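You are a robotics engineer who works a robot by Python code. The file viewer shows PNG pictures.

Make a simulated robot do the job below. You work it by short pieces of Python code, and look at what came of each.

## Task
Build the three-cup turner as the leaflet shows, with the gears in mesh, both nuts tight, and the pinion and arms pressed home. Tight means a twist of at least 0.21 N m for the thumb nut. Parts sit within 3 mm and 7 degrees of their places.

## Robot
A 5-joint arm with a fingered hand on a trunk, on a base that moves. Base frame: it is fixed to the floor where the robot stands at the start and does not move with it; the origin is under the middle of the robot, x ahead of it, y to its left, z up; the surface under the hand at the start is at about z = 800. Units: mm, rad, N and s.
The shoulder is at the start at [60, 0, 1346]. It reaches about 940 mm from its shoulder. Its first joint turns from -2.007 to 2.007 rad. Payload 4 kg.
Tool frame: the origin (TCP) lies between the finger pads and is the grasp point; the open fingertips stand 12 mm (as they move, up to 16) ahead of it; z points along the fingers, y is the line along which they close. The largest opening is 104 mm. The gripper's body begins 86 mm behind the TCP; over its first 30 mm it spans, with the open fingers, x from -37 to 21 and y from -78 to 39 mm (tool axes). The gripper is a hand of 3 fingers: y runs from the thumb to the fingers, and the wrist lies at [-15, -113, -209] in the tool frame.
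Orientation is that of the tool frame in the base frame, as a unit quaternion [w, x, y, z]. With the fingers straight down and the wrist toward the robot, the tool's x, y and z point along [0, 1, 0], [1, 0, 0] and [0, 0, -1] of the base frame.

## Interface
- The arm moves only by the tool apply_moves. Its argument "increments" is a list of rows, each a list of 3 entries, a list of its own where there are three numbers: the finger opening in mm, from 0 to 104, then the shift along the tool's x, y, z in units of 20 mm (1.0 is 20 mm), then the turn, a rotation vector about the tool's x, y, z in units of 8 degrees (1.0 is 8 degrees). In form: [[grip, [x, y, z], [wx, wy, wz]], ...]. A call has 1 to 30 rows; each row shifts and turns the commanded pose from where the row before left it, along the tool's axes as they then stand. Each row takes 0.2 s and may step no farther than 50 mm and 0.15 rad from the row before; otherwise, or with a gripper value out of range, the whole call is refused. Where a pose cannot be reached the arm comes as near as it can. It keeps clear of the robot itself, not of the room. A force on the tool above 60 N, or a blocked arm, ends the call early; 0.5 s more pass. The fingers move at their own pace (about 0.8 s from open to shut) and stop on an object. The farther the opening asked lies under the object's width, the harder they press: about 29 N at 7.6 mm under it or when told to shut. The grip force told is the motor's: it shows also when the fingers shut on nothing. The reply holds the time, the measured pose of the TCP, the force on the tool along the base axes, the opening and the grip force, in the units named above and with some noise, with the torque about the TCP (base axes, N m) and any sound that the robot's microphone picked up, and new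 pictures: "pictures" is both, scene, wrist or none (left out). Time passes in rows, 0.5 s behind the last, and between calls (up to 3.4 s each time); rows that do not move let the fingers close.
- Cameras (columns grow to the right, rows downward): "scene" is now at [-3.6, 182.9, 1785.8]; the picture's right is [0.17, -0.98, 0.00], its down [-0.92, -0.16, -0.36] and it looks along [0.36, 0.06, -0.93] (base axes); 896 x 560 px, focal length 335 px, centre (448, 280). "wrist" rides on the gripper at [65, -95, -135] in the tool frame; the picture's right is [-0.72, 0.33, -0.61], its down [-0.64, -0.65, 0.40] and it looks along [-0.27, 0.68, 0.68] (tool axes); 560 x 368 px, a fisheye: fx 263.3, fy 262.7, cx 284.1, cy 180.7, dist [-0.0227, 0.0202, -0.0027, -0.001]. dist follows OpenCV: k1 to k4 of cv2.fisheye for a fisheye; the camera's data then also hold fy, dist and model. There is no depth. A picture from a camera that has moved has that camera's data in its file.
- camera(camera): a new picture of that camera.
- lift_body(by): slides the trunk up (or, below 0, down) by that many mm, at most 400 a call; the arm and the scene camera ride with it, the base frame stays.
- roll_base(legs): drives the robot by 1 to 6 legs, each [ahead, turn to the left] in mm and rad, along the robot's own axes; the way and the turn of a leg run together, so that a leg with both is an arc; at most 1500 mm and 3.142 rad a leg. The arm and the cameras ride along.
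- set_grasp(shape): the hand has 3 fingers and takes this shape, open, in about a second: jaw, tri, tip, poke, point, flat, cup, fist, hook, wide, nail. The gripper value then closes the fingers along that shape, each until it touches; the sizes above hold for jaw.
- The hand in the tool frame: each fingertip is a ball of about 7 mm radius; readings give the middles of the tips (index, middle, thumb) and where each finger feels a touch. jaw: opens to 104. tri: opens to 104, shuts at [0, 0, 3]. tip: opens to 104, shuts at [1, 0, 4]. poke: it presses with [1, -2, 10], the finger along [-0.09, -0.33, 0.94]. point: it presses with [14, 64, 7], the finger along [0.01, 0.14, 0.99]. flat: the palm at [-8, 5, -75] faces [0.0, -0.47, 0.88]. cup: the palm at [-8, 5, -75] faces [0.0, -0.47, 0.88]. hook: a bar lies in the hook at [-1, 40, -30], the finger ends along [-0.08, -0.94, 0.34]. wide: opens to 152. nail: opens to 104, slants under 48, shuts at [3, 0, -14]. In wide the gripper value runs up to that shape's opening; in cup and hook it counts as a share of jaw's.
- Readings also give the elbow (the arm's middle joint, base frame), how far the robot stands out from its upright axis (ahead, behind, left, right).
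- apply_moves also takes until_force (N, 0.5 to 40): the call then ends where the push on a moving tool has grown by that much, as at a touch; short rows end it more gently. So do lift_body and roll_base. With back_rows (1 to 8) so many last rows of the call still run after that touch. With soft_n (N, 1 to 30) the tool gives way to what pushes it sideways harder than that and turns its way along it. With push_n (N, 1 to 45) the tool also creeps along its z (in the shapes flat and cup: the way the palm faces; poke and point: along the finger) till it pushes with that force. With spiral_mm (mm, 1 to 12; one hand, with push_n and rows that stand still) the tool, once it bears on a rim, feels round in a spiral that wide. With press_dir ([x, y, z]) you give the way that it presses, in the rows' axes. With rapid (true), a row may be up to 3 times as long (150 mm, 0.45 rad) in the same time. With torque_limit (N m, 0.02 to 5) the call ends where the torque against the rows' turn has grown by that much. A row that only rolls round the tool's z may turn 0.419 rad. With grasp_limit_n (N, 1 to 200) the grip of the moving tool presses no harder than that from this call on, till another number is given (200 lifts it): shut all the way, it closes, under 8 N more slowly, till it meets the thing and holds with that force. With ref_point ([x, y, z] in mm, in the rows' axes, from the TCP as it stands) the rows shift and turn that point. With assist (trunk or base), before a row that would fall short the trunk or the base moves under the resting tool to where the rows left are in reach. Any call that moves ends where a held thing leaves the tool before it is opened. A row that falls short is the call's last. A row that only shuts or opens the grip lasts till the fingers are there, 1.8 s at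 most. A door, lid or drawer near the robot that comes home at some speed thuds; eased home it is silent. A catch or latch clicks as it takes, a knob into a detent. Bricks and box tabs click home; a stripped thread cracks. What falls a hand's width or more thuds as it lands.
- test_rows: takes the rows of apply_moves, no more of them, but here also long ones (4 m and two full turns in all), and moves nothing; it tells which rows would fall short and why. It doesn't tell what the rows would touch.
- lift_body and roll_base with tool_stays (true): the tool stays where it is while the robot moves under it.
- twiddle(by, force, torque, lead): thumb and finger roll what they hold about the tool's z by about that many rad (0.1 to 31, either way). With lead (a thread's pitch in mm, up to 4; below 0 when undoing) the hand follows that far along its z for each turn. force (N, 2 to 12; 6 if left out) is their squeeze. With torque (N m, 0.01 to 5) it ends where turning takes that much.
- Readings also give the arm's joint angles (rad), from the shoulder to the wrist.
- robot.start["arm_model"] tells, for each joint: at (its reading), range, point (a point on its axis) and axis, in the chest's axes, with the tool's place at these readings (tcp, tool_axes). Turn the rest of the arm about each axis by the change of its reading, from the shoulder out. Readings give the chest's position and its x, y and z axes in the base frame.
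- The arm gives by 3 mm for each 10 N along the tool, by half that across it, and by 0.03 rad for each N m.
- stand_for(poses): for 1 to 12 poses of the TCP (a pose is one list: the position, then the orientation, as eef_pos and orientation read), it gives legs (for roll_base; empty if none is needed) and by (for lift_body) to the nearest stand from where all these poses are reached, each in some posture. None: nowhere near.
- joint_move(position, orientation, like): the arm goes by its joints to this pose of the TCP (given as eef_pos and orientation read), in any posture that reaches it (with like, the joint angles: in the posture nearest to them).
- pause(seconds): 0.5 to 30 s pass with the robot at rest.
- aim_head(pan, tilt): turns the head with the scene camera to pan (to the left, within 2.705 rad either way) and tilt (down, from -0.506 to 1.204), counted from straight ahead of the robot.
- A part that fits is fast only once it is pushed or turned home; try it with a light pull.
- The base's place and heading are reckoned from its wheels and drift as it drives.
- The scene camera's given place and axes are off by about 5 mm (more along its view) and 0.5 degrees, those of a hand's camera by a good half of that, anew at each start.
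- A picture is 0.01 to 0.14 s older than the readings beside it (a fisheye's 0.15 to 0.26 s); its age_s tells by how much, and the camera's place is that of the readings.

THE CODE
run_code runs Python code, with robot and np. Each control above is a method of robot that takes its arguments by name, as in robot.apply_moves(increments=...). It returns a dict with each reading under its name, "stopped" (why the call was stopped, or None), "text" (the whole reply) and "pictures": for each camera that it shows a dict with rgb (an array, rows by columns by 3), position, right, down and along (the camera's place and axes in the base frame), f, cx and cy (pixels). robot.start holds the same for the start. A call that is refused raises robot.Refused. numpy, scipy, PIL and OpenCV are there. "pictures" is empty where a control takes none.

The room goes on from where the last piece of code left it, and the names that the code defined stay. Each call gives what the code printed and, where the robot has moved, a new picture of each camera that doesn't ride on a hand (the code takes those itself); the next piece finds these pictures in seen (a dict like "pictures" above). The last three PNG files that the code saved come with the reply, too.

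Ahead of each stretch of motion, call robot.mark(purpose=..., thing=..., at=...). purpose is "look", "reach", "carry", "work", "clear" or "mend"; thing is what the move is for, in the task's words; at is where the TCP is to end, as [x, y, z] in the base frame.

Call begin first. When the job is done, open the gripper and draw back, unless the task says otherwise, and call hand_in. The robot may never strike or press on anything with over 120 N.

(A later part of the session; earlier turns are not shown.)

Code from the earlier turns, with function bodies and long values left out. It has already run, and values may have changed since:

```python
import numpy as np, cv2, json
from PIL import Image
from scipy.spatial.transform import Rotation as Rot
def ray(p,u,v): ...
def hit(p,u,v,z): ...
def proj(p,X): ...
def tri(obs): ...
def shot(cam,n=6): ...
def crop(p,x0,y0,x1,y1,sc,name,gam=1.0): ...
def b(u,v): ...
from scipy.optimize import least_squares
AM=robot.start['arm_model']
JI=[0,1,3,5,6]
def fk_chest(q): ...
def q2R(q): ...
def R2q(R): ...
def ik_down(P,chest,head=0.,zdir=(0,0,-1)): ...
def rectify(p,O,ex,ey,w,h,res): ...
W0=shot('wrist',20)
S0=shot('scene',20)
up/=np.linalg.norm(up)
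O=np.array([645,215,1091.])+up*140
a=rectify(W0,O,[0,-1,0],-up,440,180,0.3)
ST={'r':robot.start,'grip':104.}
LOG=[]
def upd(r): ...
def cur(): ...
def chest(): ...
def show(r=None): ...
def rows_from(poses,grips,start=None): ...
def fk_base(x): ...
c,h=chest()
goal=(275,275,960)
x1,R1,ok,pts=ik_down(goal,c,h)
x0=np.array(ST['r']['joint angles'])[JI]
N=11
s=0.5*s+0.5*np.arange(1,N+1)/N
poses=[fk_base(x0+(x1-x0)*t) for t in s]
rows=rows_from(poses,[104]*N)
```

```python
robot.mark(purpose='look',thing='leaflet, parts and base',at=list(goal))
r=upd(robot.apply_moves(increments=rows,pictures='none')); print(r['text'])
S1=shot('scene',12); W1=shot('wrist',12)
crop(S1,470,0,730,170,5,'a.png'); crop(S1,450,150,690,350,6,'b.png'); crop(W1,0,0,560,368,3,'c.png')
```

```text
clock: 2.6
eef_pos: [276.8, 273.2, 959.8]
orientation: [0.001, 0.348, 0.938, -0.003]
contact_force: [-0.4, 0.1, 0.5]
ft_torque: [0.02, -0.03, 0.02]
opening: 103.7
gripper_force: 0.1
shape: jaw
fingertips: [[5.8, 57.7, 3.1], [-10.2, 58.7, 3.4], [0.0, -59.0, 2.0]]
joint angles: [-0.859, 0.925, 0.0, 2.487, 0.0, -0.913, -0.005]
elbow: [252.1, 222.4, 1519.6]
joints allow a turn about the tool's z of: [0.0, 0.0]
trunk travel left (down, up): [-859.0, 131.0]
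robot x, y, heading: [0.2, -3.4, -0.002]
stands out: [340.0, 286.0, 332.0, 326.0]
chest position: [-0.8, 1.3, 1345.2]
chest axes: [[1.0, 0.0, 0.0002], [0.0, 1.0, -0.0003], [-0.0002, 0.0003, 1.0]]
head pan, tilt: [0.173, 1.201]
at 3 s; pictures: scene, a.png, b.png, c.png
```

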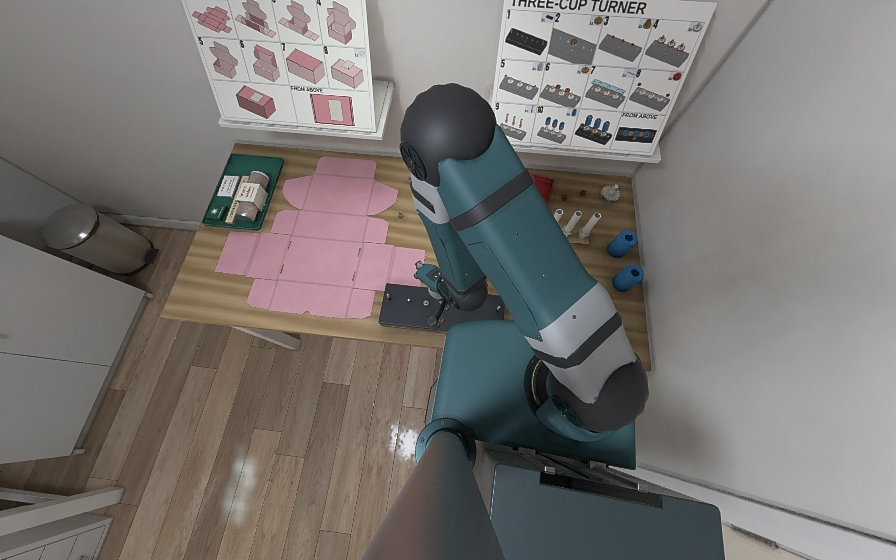

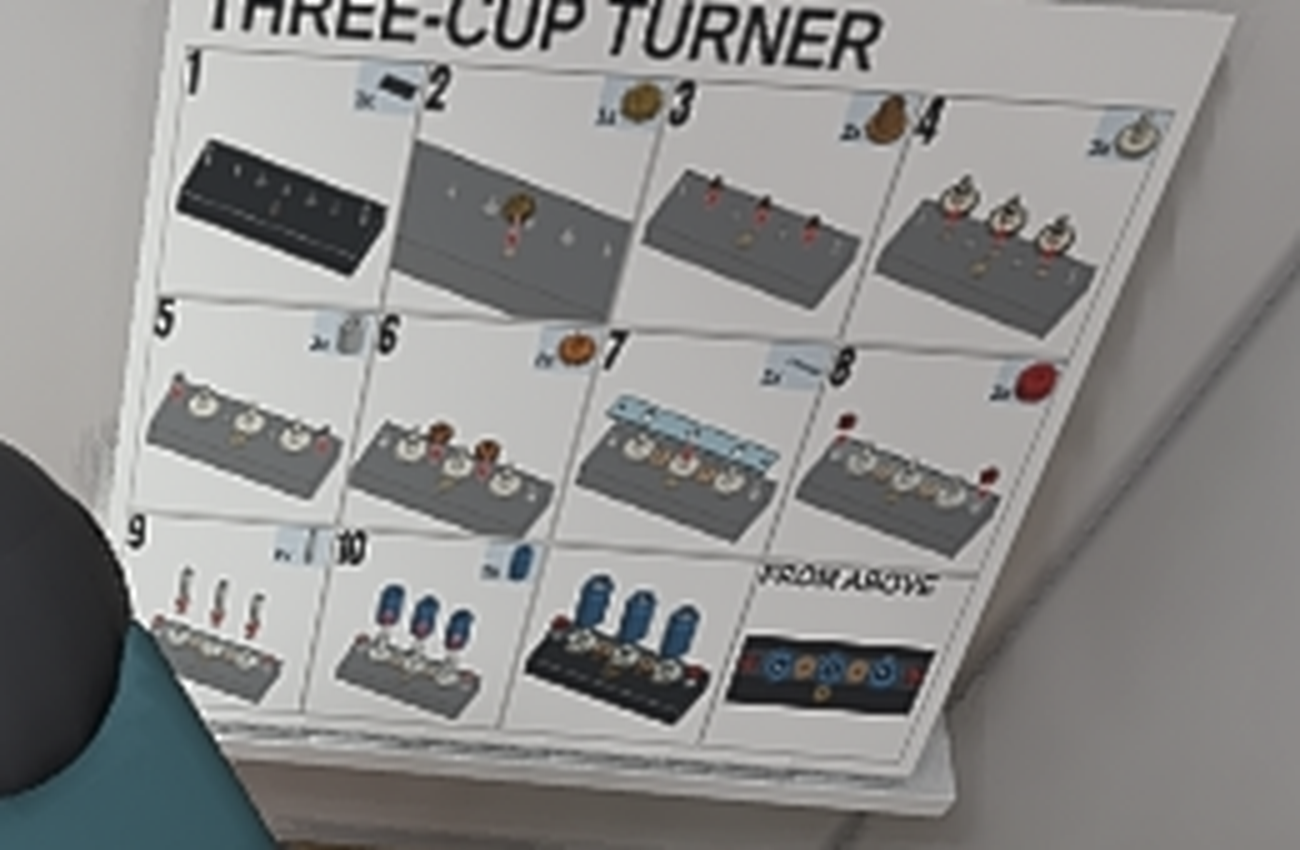

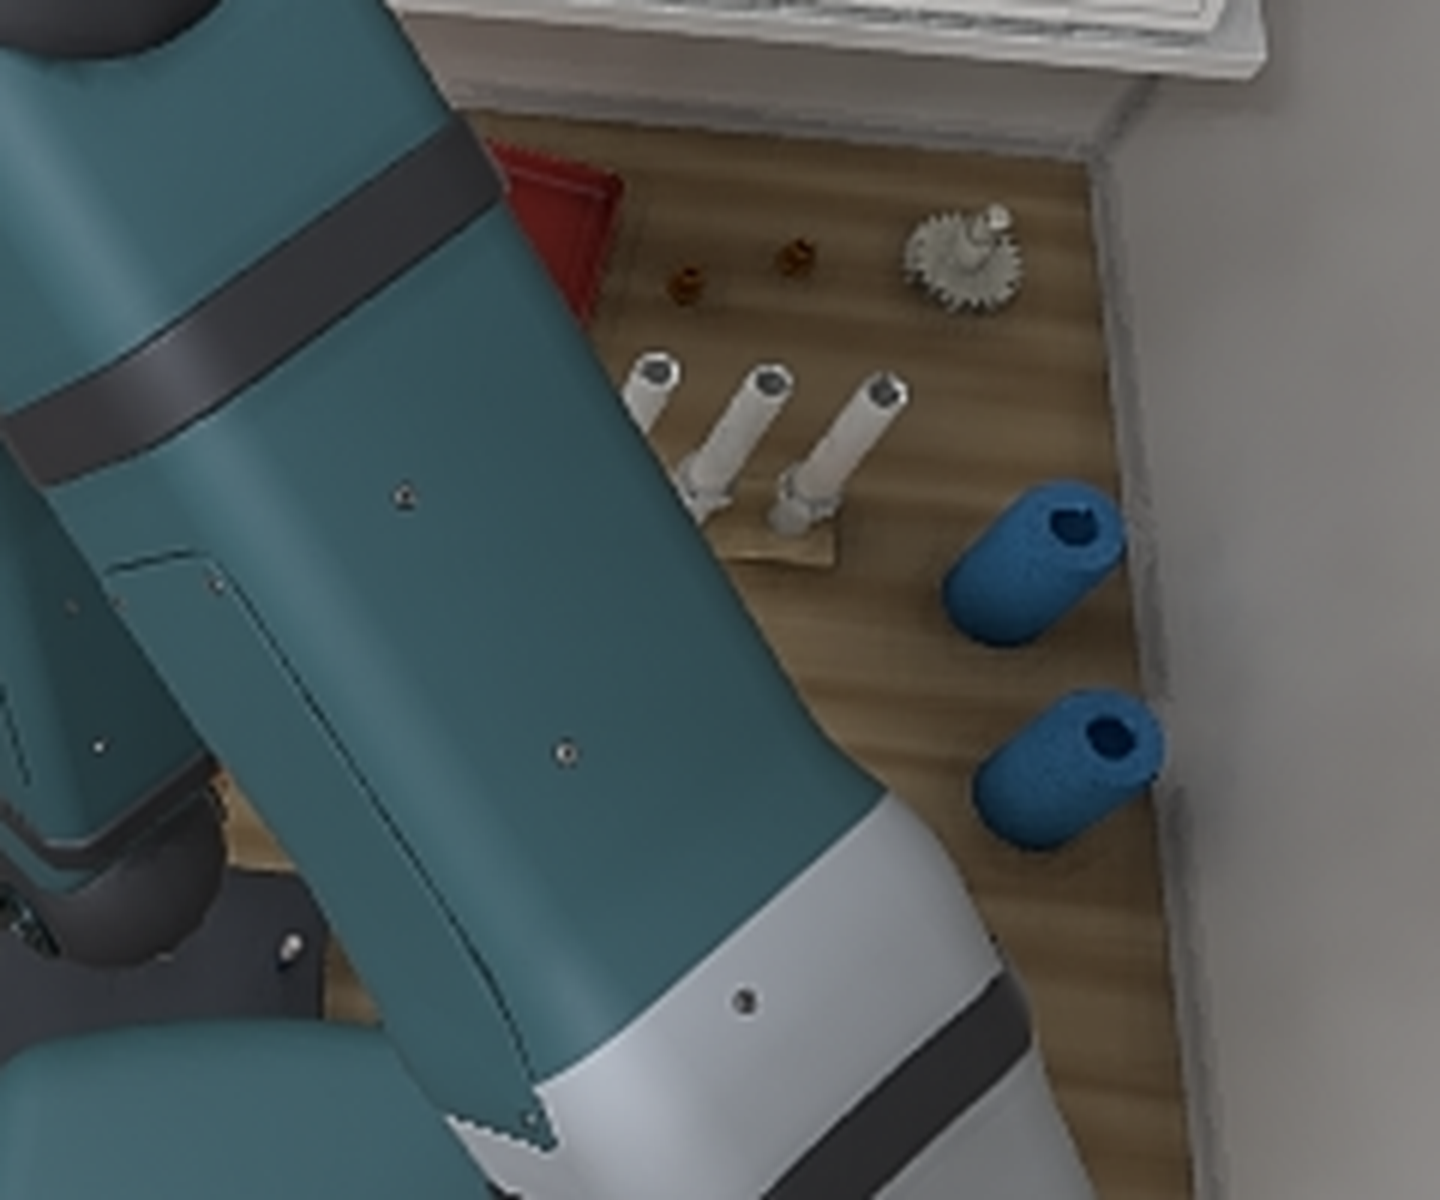

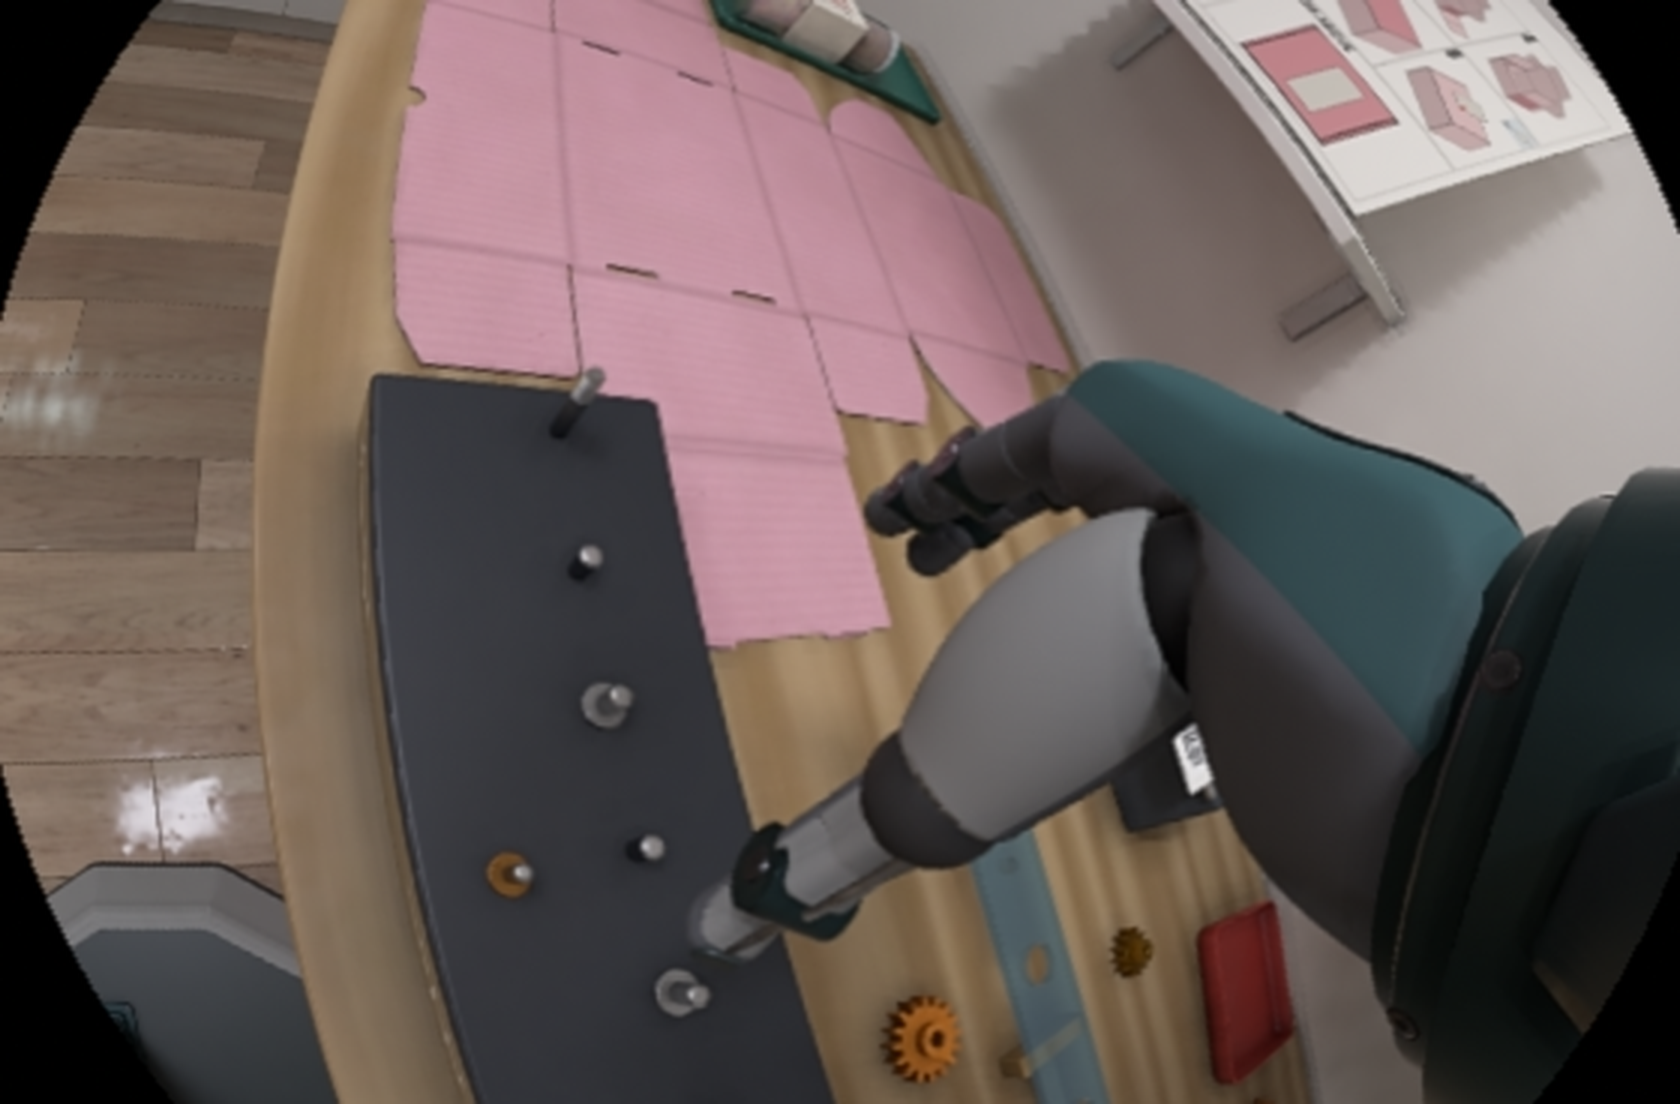

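```python
from PIL import ImageDraw
def zoom(p,cu,cv,half=20,sc=12,gam=1.0,marks=(),lines=(),step=5):
    x0=int(round(cu))-half; y0=int(round(cv))-half; n=2*half
    M=np.array([[1/sc,0,x0-0.5+0.5/sc],[0,1/sc,y0-0.5+0.5/sc]])
    im=cv2.warpAffine(p['rgb'],M,(n*sc,n*sc),flags=cv2.INTER_LANCZOS4|cv2.WARP_INVERSE_MAP)
    im=Image.fromarray((255*(im/255.)**gam).astype(np.uint8)); d=ImageDraw.Draw(im)
    f=lambda u,v:((u-x0+.5)*sc,(v-y0+.5)*sc)
    for u in range(x0,x0+n):
        if u%step==0: x,_=f(u,0); d.line([x,0,x,6],fill='yellow'); d.text((x-8,7),str(u),fill='yellow')
    for v in range(y0,y0+n):
        if v%step==0: _,y=f(0,v); d.line([0,y,6,y],fill='yellow'); d.text((8,y-5),str(v),fill='yellow')
    for m in marks:
        x,y=f(*m[:2]); col=m[2] if len(m)>2 else 'lime'; d.line([x-4,y,x+4,y],fill=col); d.line([x,y-4,x,y+4],fill=col)
    for L in lines:
        col='lime'
        if isinstance(L,tuple): L,col=L
        d.line([f(*q) for q in L],fill=col)
    return im
def sheet(ims,name,cols=3):
    w=max(i.size[0] for i in ims); h=max(i.size[1] for i in ims); rws=(len(ims)+cols-1)//cols
    S=Image.new('RGB',(w*min(cols,len(ims)),h*rws))
    for k,i in enumerate(ims): S.paste(i,((k%cols)*w,(k//cols)*h))
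    S.save(name)
rr=[robot.camera(camera='wrist') for _ in range(5)]
print(rr[0].keys()); print([q['pictures']['wrist']['position'] for q in rr]); print([q['pictures']['wrist']['along'].tolist() for q in rr])
p,R=cur(); print(R.T@(W1['position']-p), R.T@W1['right'],R.T@W1['down'],R.T@W1['along'])
sheet([zoom(W1,u/3,v/3,18,13,0.7) for u,v in[(578,403),(586,562),(608,703),(647,848),(683,993),(510,874)]],'a.png')
sheet([zoom(S0,360+u/5,150+v/5,10,18,0.7) for u,v in[(142,732),(244,750),(330,765),(415,771),(500,785),(587,789),(691,792),(405,850)]],'b.png',4)
```

```text
dict_keys(['stopped', 'text', 'taken', 'pictures'])
[array([ 163.5,  243.8, 1094.9]), array([ 163.5,  243.8, 1094.9]), array([ 163.5,  243.8, 1094.9]), array([ 163.5,  243.8, 1094.9]), array([ 163.5,  243.8, 1094.9])]
[[0.6493, 0.3404, -0.6802], [0.6493, 0.3404, -0.6802], [0.6493, 0.3404, -0.6802], [0.6493, 0.3404, -0.6802], [0.6493, 0.3404, -0.6802]]
[  66.17  -96.85 -134.89] [-0.72  0.33 -0.61] [-0.64 -0.65  0.4 ] [-0.27  0.68  0.68]
at 3 s; pictures: a.png, b.png
```

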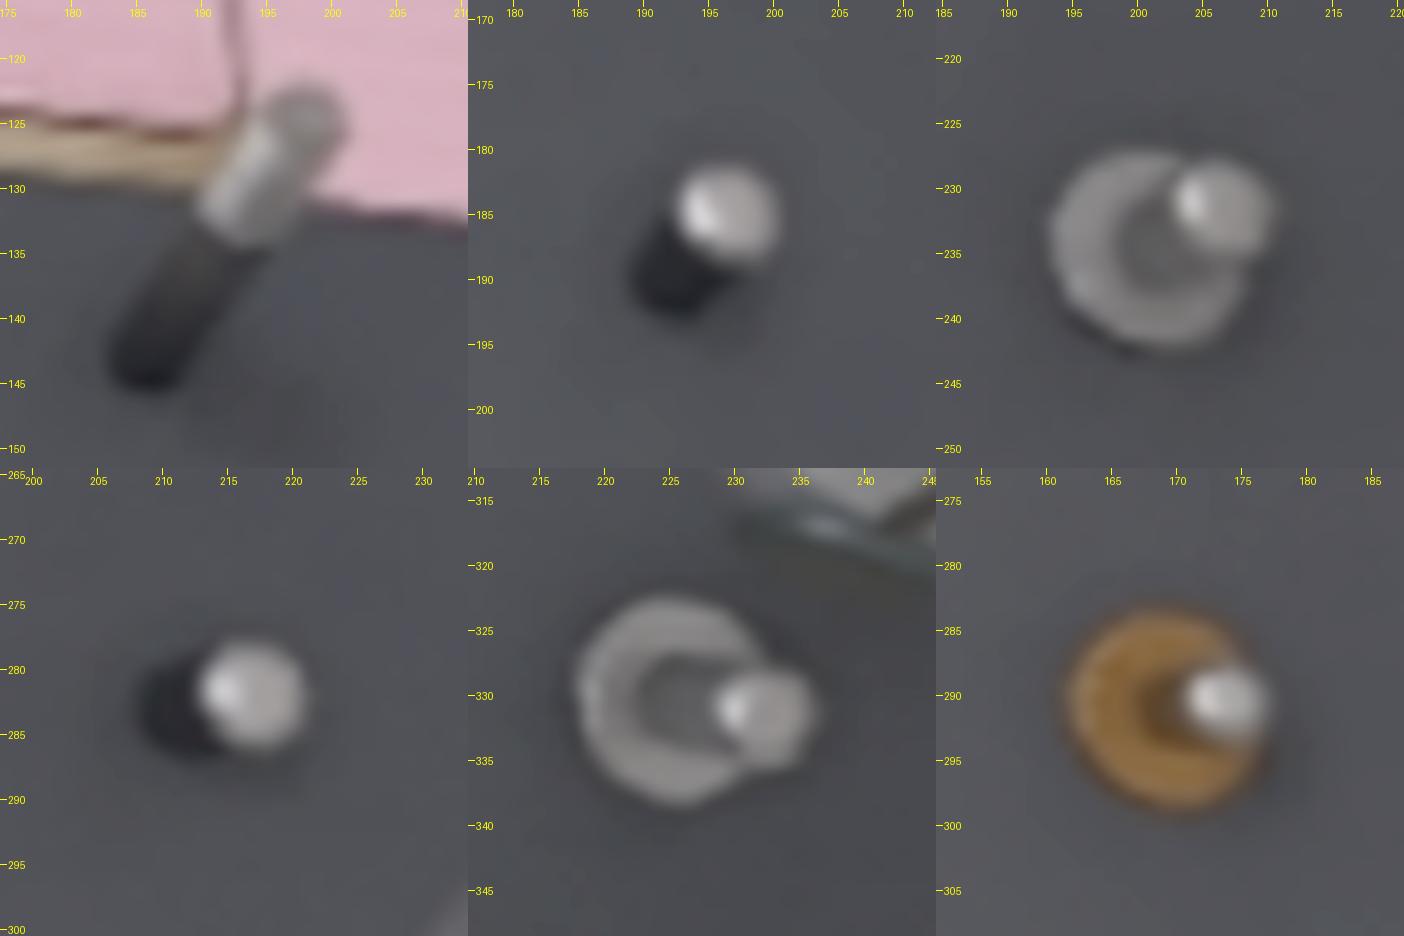

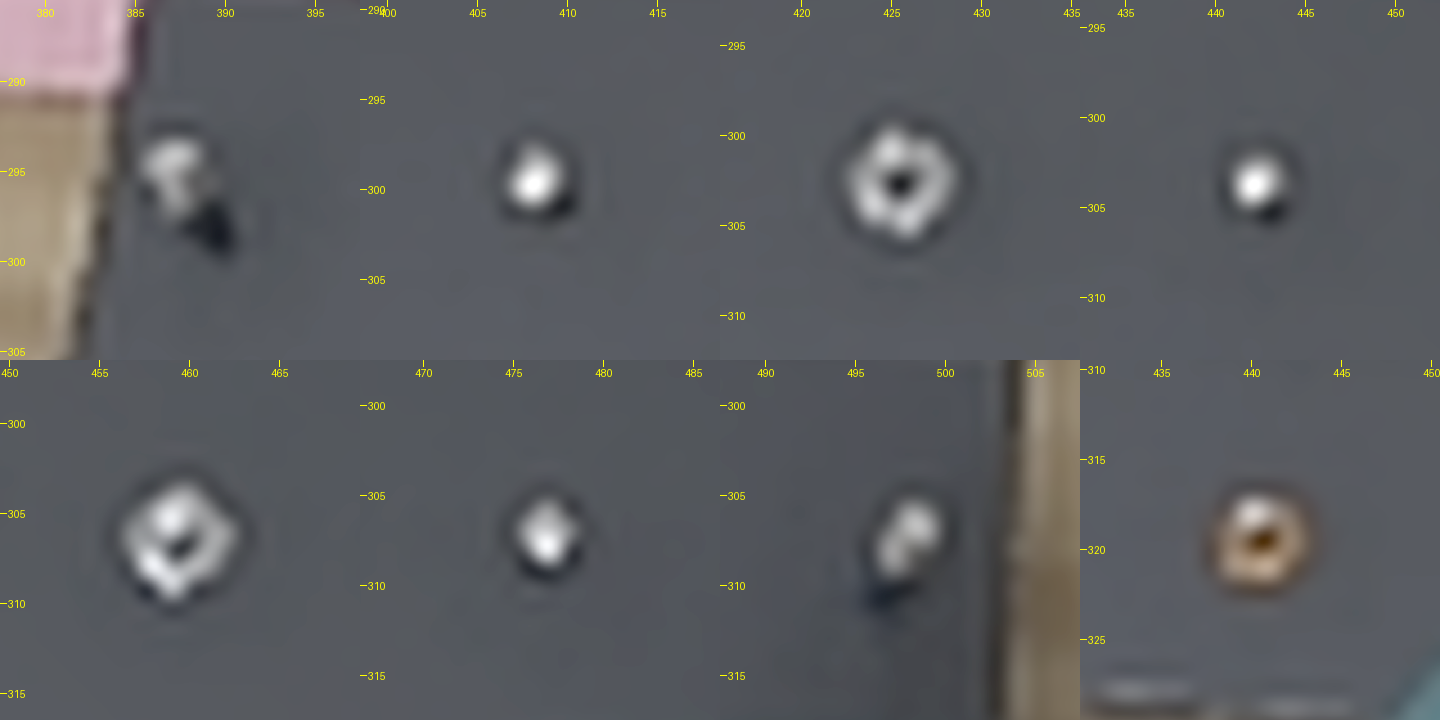

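```python
p0=np.array(robot.start['eef_pos']); R0=q2R(robot.start['orientation'])
print(R0.T@(W0['position']-p0), (R0.T@W0['along']).round(4).tolist(), (R.T@W1['along']).round(4).tolist())
for n,(a,b_) in {'studL_top':((198.1,124.3),(387.1,293.9)),'P1top':((196.6,184.8),(408.1,299.2)),'I1top':((206.6,231.3),(425.1,300.8)),'P2top':((217,281.9),(442.4,303.4)),'I2top':((232.3,331.7),(459.3,305)),'Mtop':((174,290.4),(440.3,317.8)),
   'I1col':((201,234.5),(425.5,302.6)),'I2col':((225.7,330.3),(459.3,306.7)),'Mcol':((169.7,291),(440.5,319.5))}.items():
    print(n,tri([(W1,*a),(S0,*b_)]))
print('P1 foot',hit(W1,192.5,189.6,838),'P2 foot',hit(W1,211.8,283.3,838),'studL foot',hit(W1,185.7,143,838))
sheet([zoom(W1,377,317,20,12,0.7),zoom(W0,147,232,20,12,0.7),zoom(S0,500,223.5,10,24,0.7),zoom(W1,307,346,20,12,0.8),zoom(W0,66,314,24,10,0.8),zoom(S0,487,273,10,24,0.8)],'a.png')
sheet([zoom(W0,40,177,30,8,0.9),zoom(W0,50,126,20,12,0.7),zoom(W0,75,103,20,12,0.7),zoom(W0,260,253,12,20,0.6),zoom(W0,122,136,40,6,0.8),zoom(W0,215,220,40,6,0.8)],'b.png')
def bb(u,v): return (450+u/6-.5,150+v/6-.5)
for n,(u,v),z in [('bush1',(685,290),800),('bush2',(795,262),800),('white2',(963,262),808),('foam2',(1000,595),800),('foam3',(1032,795),800),('rackNR',(835,563),800),('wall',(1100,170),800),('wall2',(1180,1000),800)]:
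    print(n,hit(S1,*bb(u,v),z))
```

```text
[  65.37  -95.28 -135.53] [-0.2674, 0.6832, 0.6795] [-0.2675, 0.6849, 0.6779]
studL_top (array([266.17, 407.47, 883.44]), [array([3.7, 1. ]), array([-0.7,  1.3])])
P1top (array([272.1 , 351.56, 850.18]), [array([2.7, 1.1]), array([-0.7,  0.9])])
I1top (array([283.24, 303.99, 831.9 ]), [array([1.1, 1.2]), array([-0.6,  0.3])])
P2top (array([285.63, 249.53, 829.51]), [array([ 0.2, -0.9]), array([0.3, 0.2])])
I2top (array([278.53, 198.  , 859.22]), [array([ 1.7, -1.9]), array([0.4, 0.8])])
Mtop (array([231.01, 245.91, 858.23]), [array([ 3.2, -1.2]), array([0. , 1.1])])
I1col (array([281.78, 303.47, 818.42]), [array([1.2, 1.3]), array([-0.6,  0.3])])
I2col (array([278.5 , 197.81, 843.93]), [array([ 1.3, -1.4]), array([0.3, 0.6])])
Mcol (array([227.11, 245.2 , 856.03]), [array([ 2.9, -0.5]), array([-0.1,  1. ])])
P1 foot [268.64 351.98 838.  ] P2 foot [275.14 247.74 838.  ] studL foot [264.44 412.01 838.  ]
bush1 [746.31 -95.46 800.  ]
bush2 [ 776.96 -157.89  800.  ]
white2 [ 787.44 -251.14  808.  ]
foam2 [ 577.23 -274.53  800.  ]
foam3 [ 461.35 -290.28  800.  ]
rackNR [ 581.49 -185.37  800.  ]
wall [ 874.52 -335.25  800.  ]
wall2 [ 361.53 -362.5   800.  ]
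at 3 s; pictures: a.png, b.png
```

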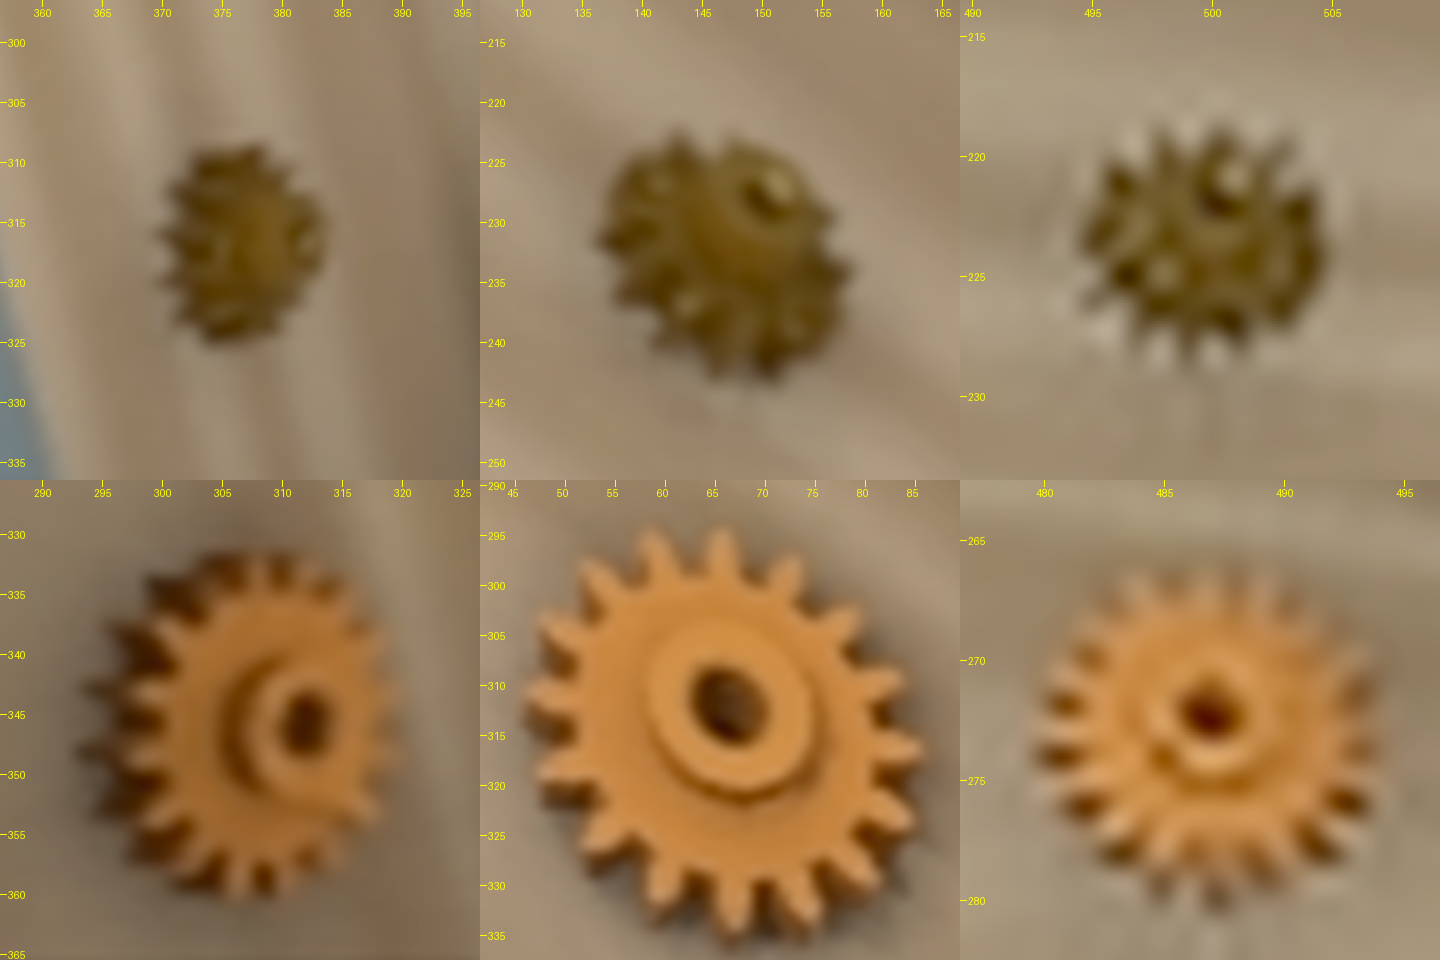

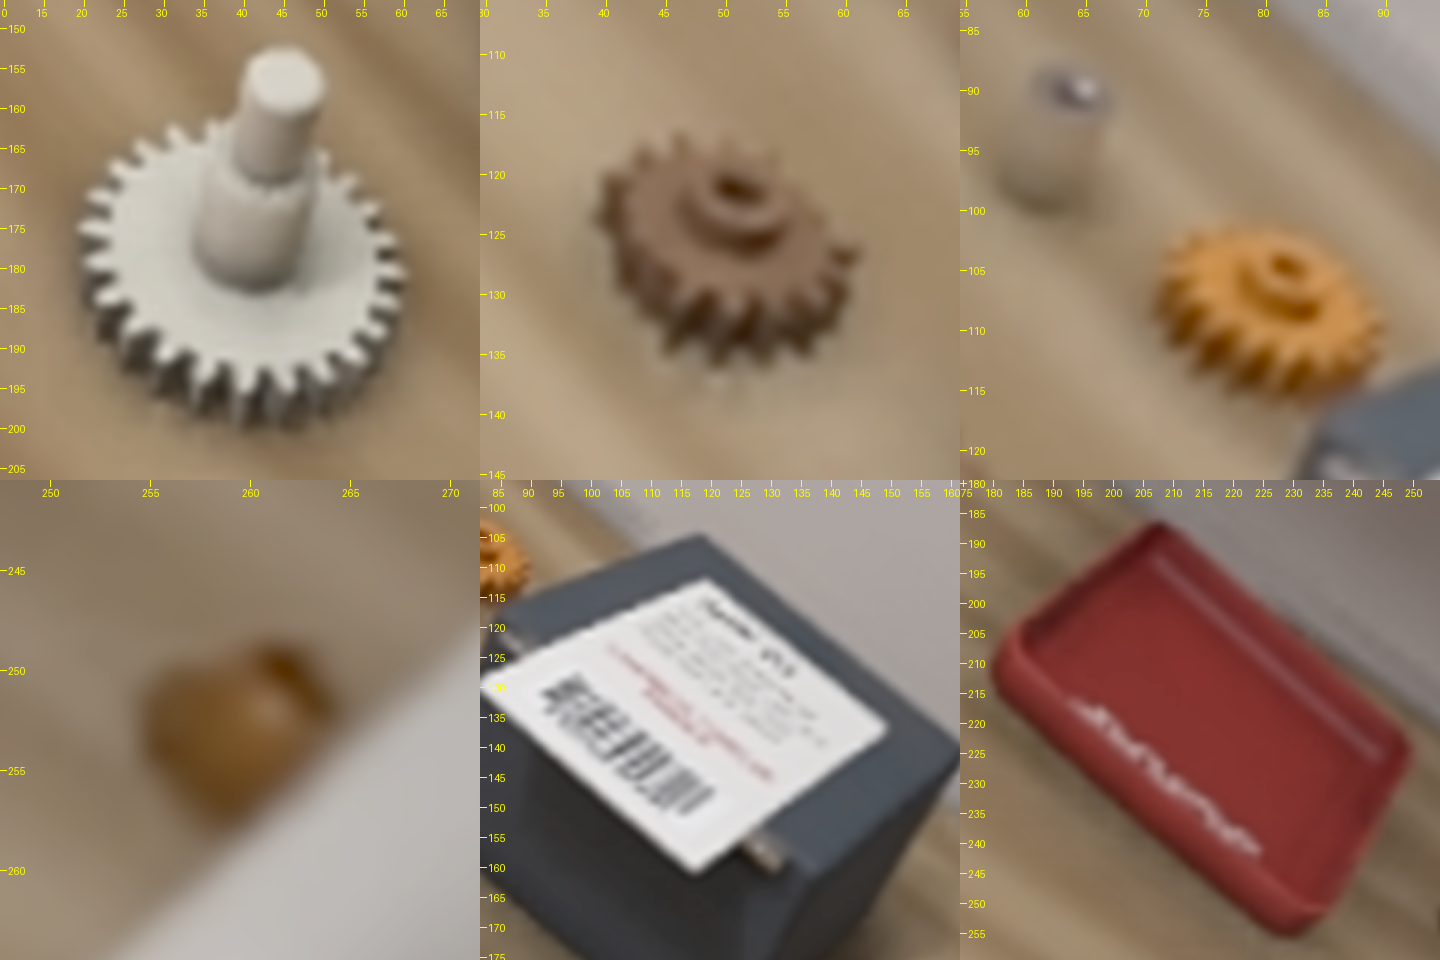

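```python
from scipy.interpolate import interp1d
ST['cmd']=poses[-1]; MOUNT=[]
def Rdown(P):
    c,h=chest(); x,R,ok,_=ik_down(P,c,h); 
    return R,ok
def yawR(P):
    # straight-down orientation that the 5-joint arm has at P (closed form)
    c,h=chest(); sh=c[:2]+60*np.array([np.cos(h),np.sin(h)]); d=np.array(P[:2])-sh
    a=np.arctan2(d[1],d[0])-np.arcsin(ST.get('off',16.5)/np.linalg.norm(d))
    return np.array([[-np.sin(a),np.cos(a),0],[np.cos(a),np.sin(a),0],[0,0,-1.]])
def smooth_path(pts,rad=35):
    pts=[np.array(p,float) for p in pts]; out=[pts[0]]
    for i in range(1,len(pts)-1):
        a,b_,c=pts[i-1],pts[i],pts[i+1]; la=np.linalg.norm(a-b_); lc=np.linalg.norm(c-b_)
        if la<1e-6 or lc<1e-6: continue
        A=b_+(a-b_)/la*min(rad,la*0.5); C=b_+(c-b_)/lc*min(rad,lc*0.5)
        for t in np.linspace(0,1,9): out.append((1-t)**2*A+2*t*(1-t)*b_+t*t*C)
    out.append(pts[-1]); out=np.array(out)
    s=np.r_[0,np.cumsum(np.linalg.norm(np.diff(out,axis=0),axis=1))]; k=np.r_[True,np.diff(s)>1e-6]
    return out[k],s[k]
def plan(way,grip=None,vmax=42,acc=14,rad=35,v0=None,v1=None,gfrom=0.,gto=0.7,zdir=None):
    p0,R0=ST['cmd']; path,s=smooth_path([p0]+list(way),rad); L=s[-1]
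    if L<1e-3: Ps=[np.array(way[-1],float)]
    else:
        v0=v0 or acc*0.7; v1=v1 or acc*0.5
        for n in range(1,60):
            v=np.minimum(np.minimum(v0+acc*np.arange(n),v1+acc*np.arange(n)[::-1]),vmax)
            if v.sum()>=L: break
        Ps=list(interp1d(s,path,axis=0)(np.minimum(np.cumsum(v)*L/v.sum(),L)))
    n=len(Ps); g0=ST['grip']; g1=g0 if grip is None else grip
    t=np.clip((np.arange(1,n+1)/n-gfrom)/max(gto-gfrom,1e-6),0,1); G=g0+(g1-g0)*t
    return [(P,yawR(P)) for P in Ps],G
def run(poses,G,still=0,test=True,**kw):
    rows=rows_from(poses,G,ST['cmd'])+[[float(G[-1]),[0,0,0],[0,0,0]]]*still
    kw.setdefault('pictures','wrist')
    r=upd(robot.apply_moves(increments=rows,**kw)); ST['grip']=float(G[-1])
    if r['stopped'] or 'push_n' in kw or 'soft_n' in kw: ST['cmd']=cur()
    else: ST['cmd']=poses[-1]
    if 'wrist' in r['pictures']:
        w=r['pictures']['wrist']; p,R=cur(); MOUNT.append((R.T@(w['position']-p),R.T@np.array([w['right'],w['down'],w['along']]).T))
    show(r)
    if r['stopped']: print(r['text'])
    return r
def reach_ok(poses):
    c,h=chest(); return [bool(ik_down(P,c,h)[2]) for P,_ in poses]
def move(way,grip=None,still=0,kw={},**pk):
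    poses,G=plan(way,grip,**pk); ok=reach_ok(poses)
    if not all(ok): raise Exception('out of reach '+str([(P.round(0).tolist()) for (P,_),o in zip(poses,ok) if not o]))
    return run(poses,G,still,**kw)
for P in[(275,275,960),(603,112,880),(750,-95,810),(298,90,860)]:
    print(np.degrees(Rot.from_matrix(Rdown(P)[0].T@yawR(P)).as_rotvec()))
print(rr[0]['taken'])
robot.mark(purpose='reach',thing='pinion',at=[603,112,815])
r=upd(robot.set_grasp(shape='tri')); show(); print(r['fingertips'])
r=move([(600,113,885)],grip=50); print(r['fingertips'])
W2=shot('wrist',8); S2=shot('scene',8)
crop(W2,0,0,560,368,3,'a.png',0.85)
```

```text
[ 0.   -0.    0.24]
[ 0.   -0.    0.16]
[ 0.   -0.    0.13]
[ 0.   -0.    0.34]

t 3.5 stop None | pos [276.4, 273.3, 959.8] z [0.0, -0.004, -1.0] yaw 49.2 | F [-0.9, 0.4, -0.1] T [0.01, 0.02, -0.02] | open 102.0 gf 0.0 | chest [-0.6, 1.2, 1345.2]
[[9.0, 57.3, 2.7], [-9.4, 57.7, 3.8], [0.0, -59.0, 2.0]]
t 6.3 stop None | pos [599.8, 111.5, 885.4] z [-0.0, 0.003, -1.0] yaw 9.8 | F [0.5, 0.1, 0.1] T [0.02, 0.0, -0.02] | open 47.9 gf 0.1 | chest [-0.5, 1.1, 1345.2]
[[7.6, 32.0, 4.4], [-8.9, 32.3, 3.6], [-0.5, -32.4, 3.0]]
at 6 s; pictures: scene, a.png
```

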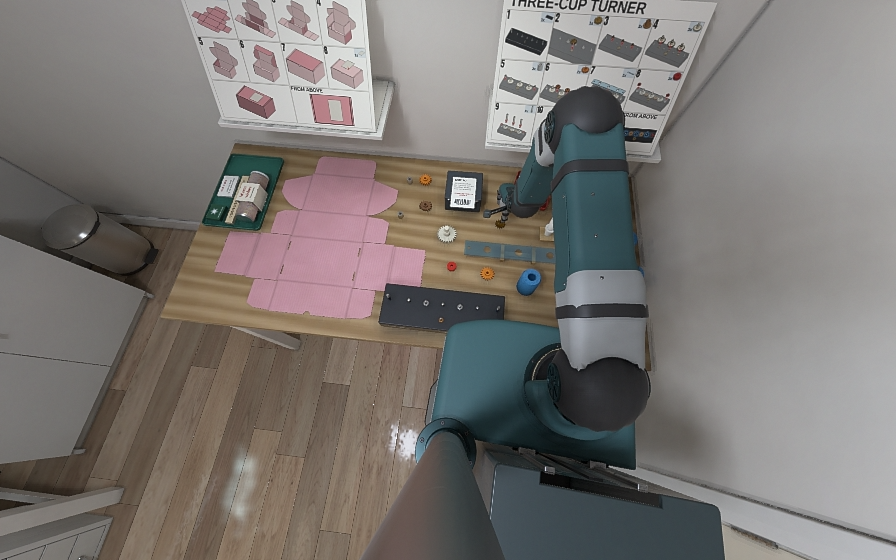

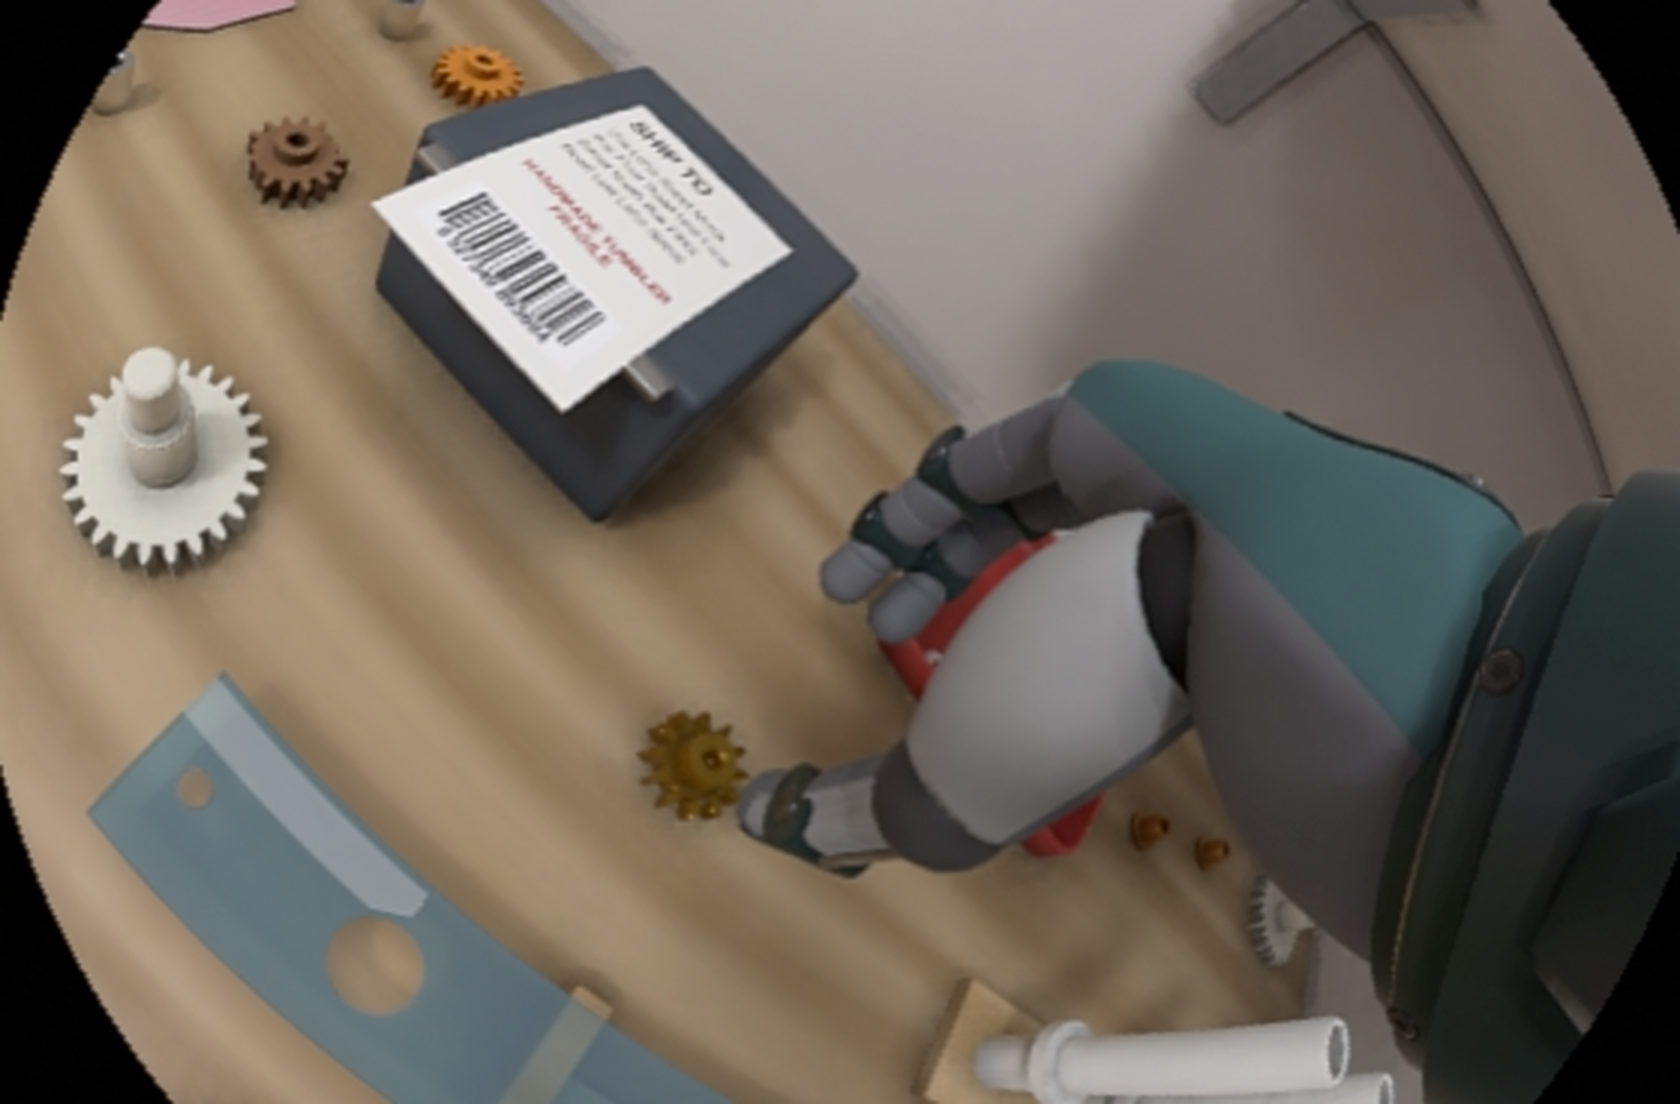

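```python
VIEWS={'S0':S0,'S1':S1,'S2':S2,'W0':W0,'W1':W1,'W2':W2}
guess={'pin_hole':(603,112,818),'wtop':(535,282,850),'brown':(628,373,816),'or2':(736,395,816),'or1':(420,132,816),'plateH1':(493,205,815),'plateH2':(497,145,815)}
z=lambda p,u,v,g=0.8: zoom(p,u,v,10,14,g)
sheet([z(W2,237,253,.6),z(W2,49,124),z(W2,98,46),z(W2,161,20),z(W2,64,263),
       z(W2,124,67),z(W2,187,137),z(W2,264,83),z(W2,213,35),z(W2,30,270),
       z(W2,74,224),z(W2,383,275,.6),z(W2,405,282,.6),z(W2,445,350),z(W2,285,91),
       z(W0,45,156),z(W0,58,228),z(W0,82,130),z(W0,117,160),z(W0,149,137),
       z(W0,119,112),z(W0,38,233),z(W0,62,210),z(W0,285,246),z(W0,162,141)],'a.png',5)
zs=lambda p,u,v,g=0.8: zoom(p,u,v,7,20,g)
sheet([zs(S2,446.5,229),zs(S2,425,204),zs(S2,425,178),zs(S2,469,247),zs(S2,450,207),zs(S2,474,208),zs(S2,476,177),zs(S2,452,176),zs(S2,464,254),zs(S2,465,240),zs(S1,564,196),zs(S1,583,191),zs(S1,559,211),zs(S2,482,173),zs(S2,487,249)],'b.png',5)
```

```text
at 6 s; pictures: a.png, b.png
```

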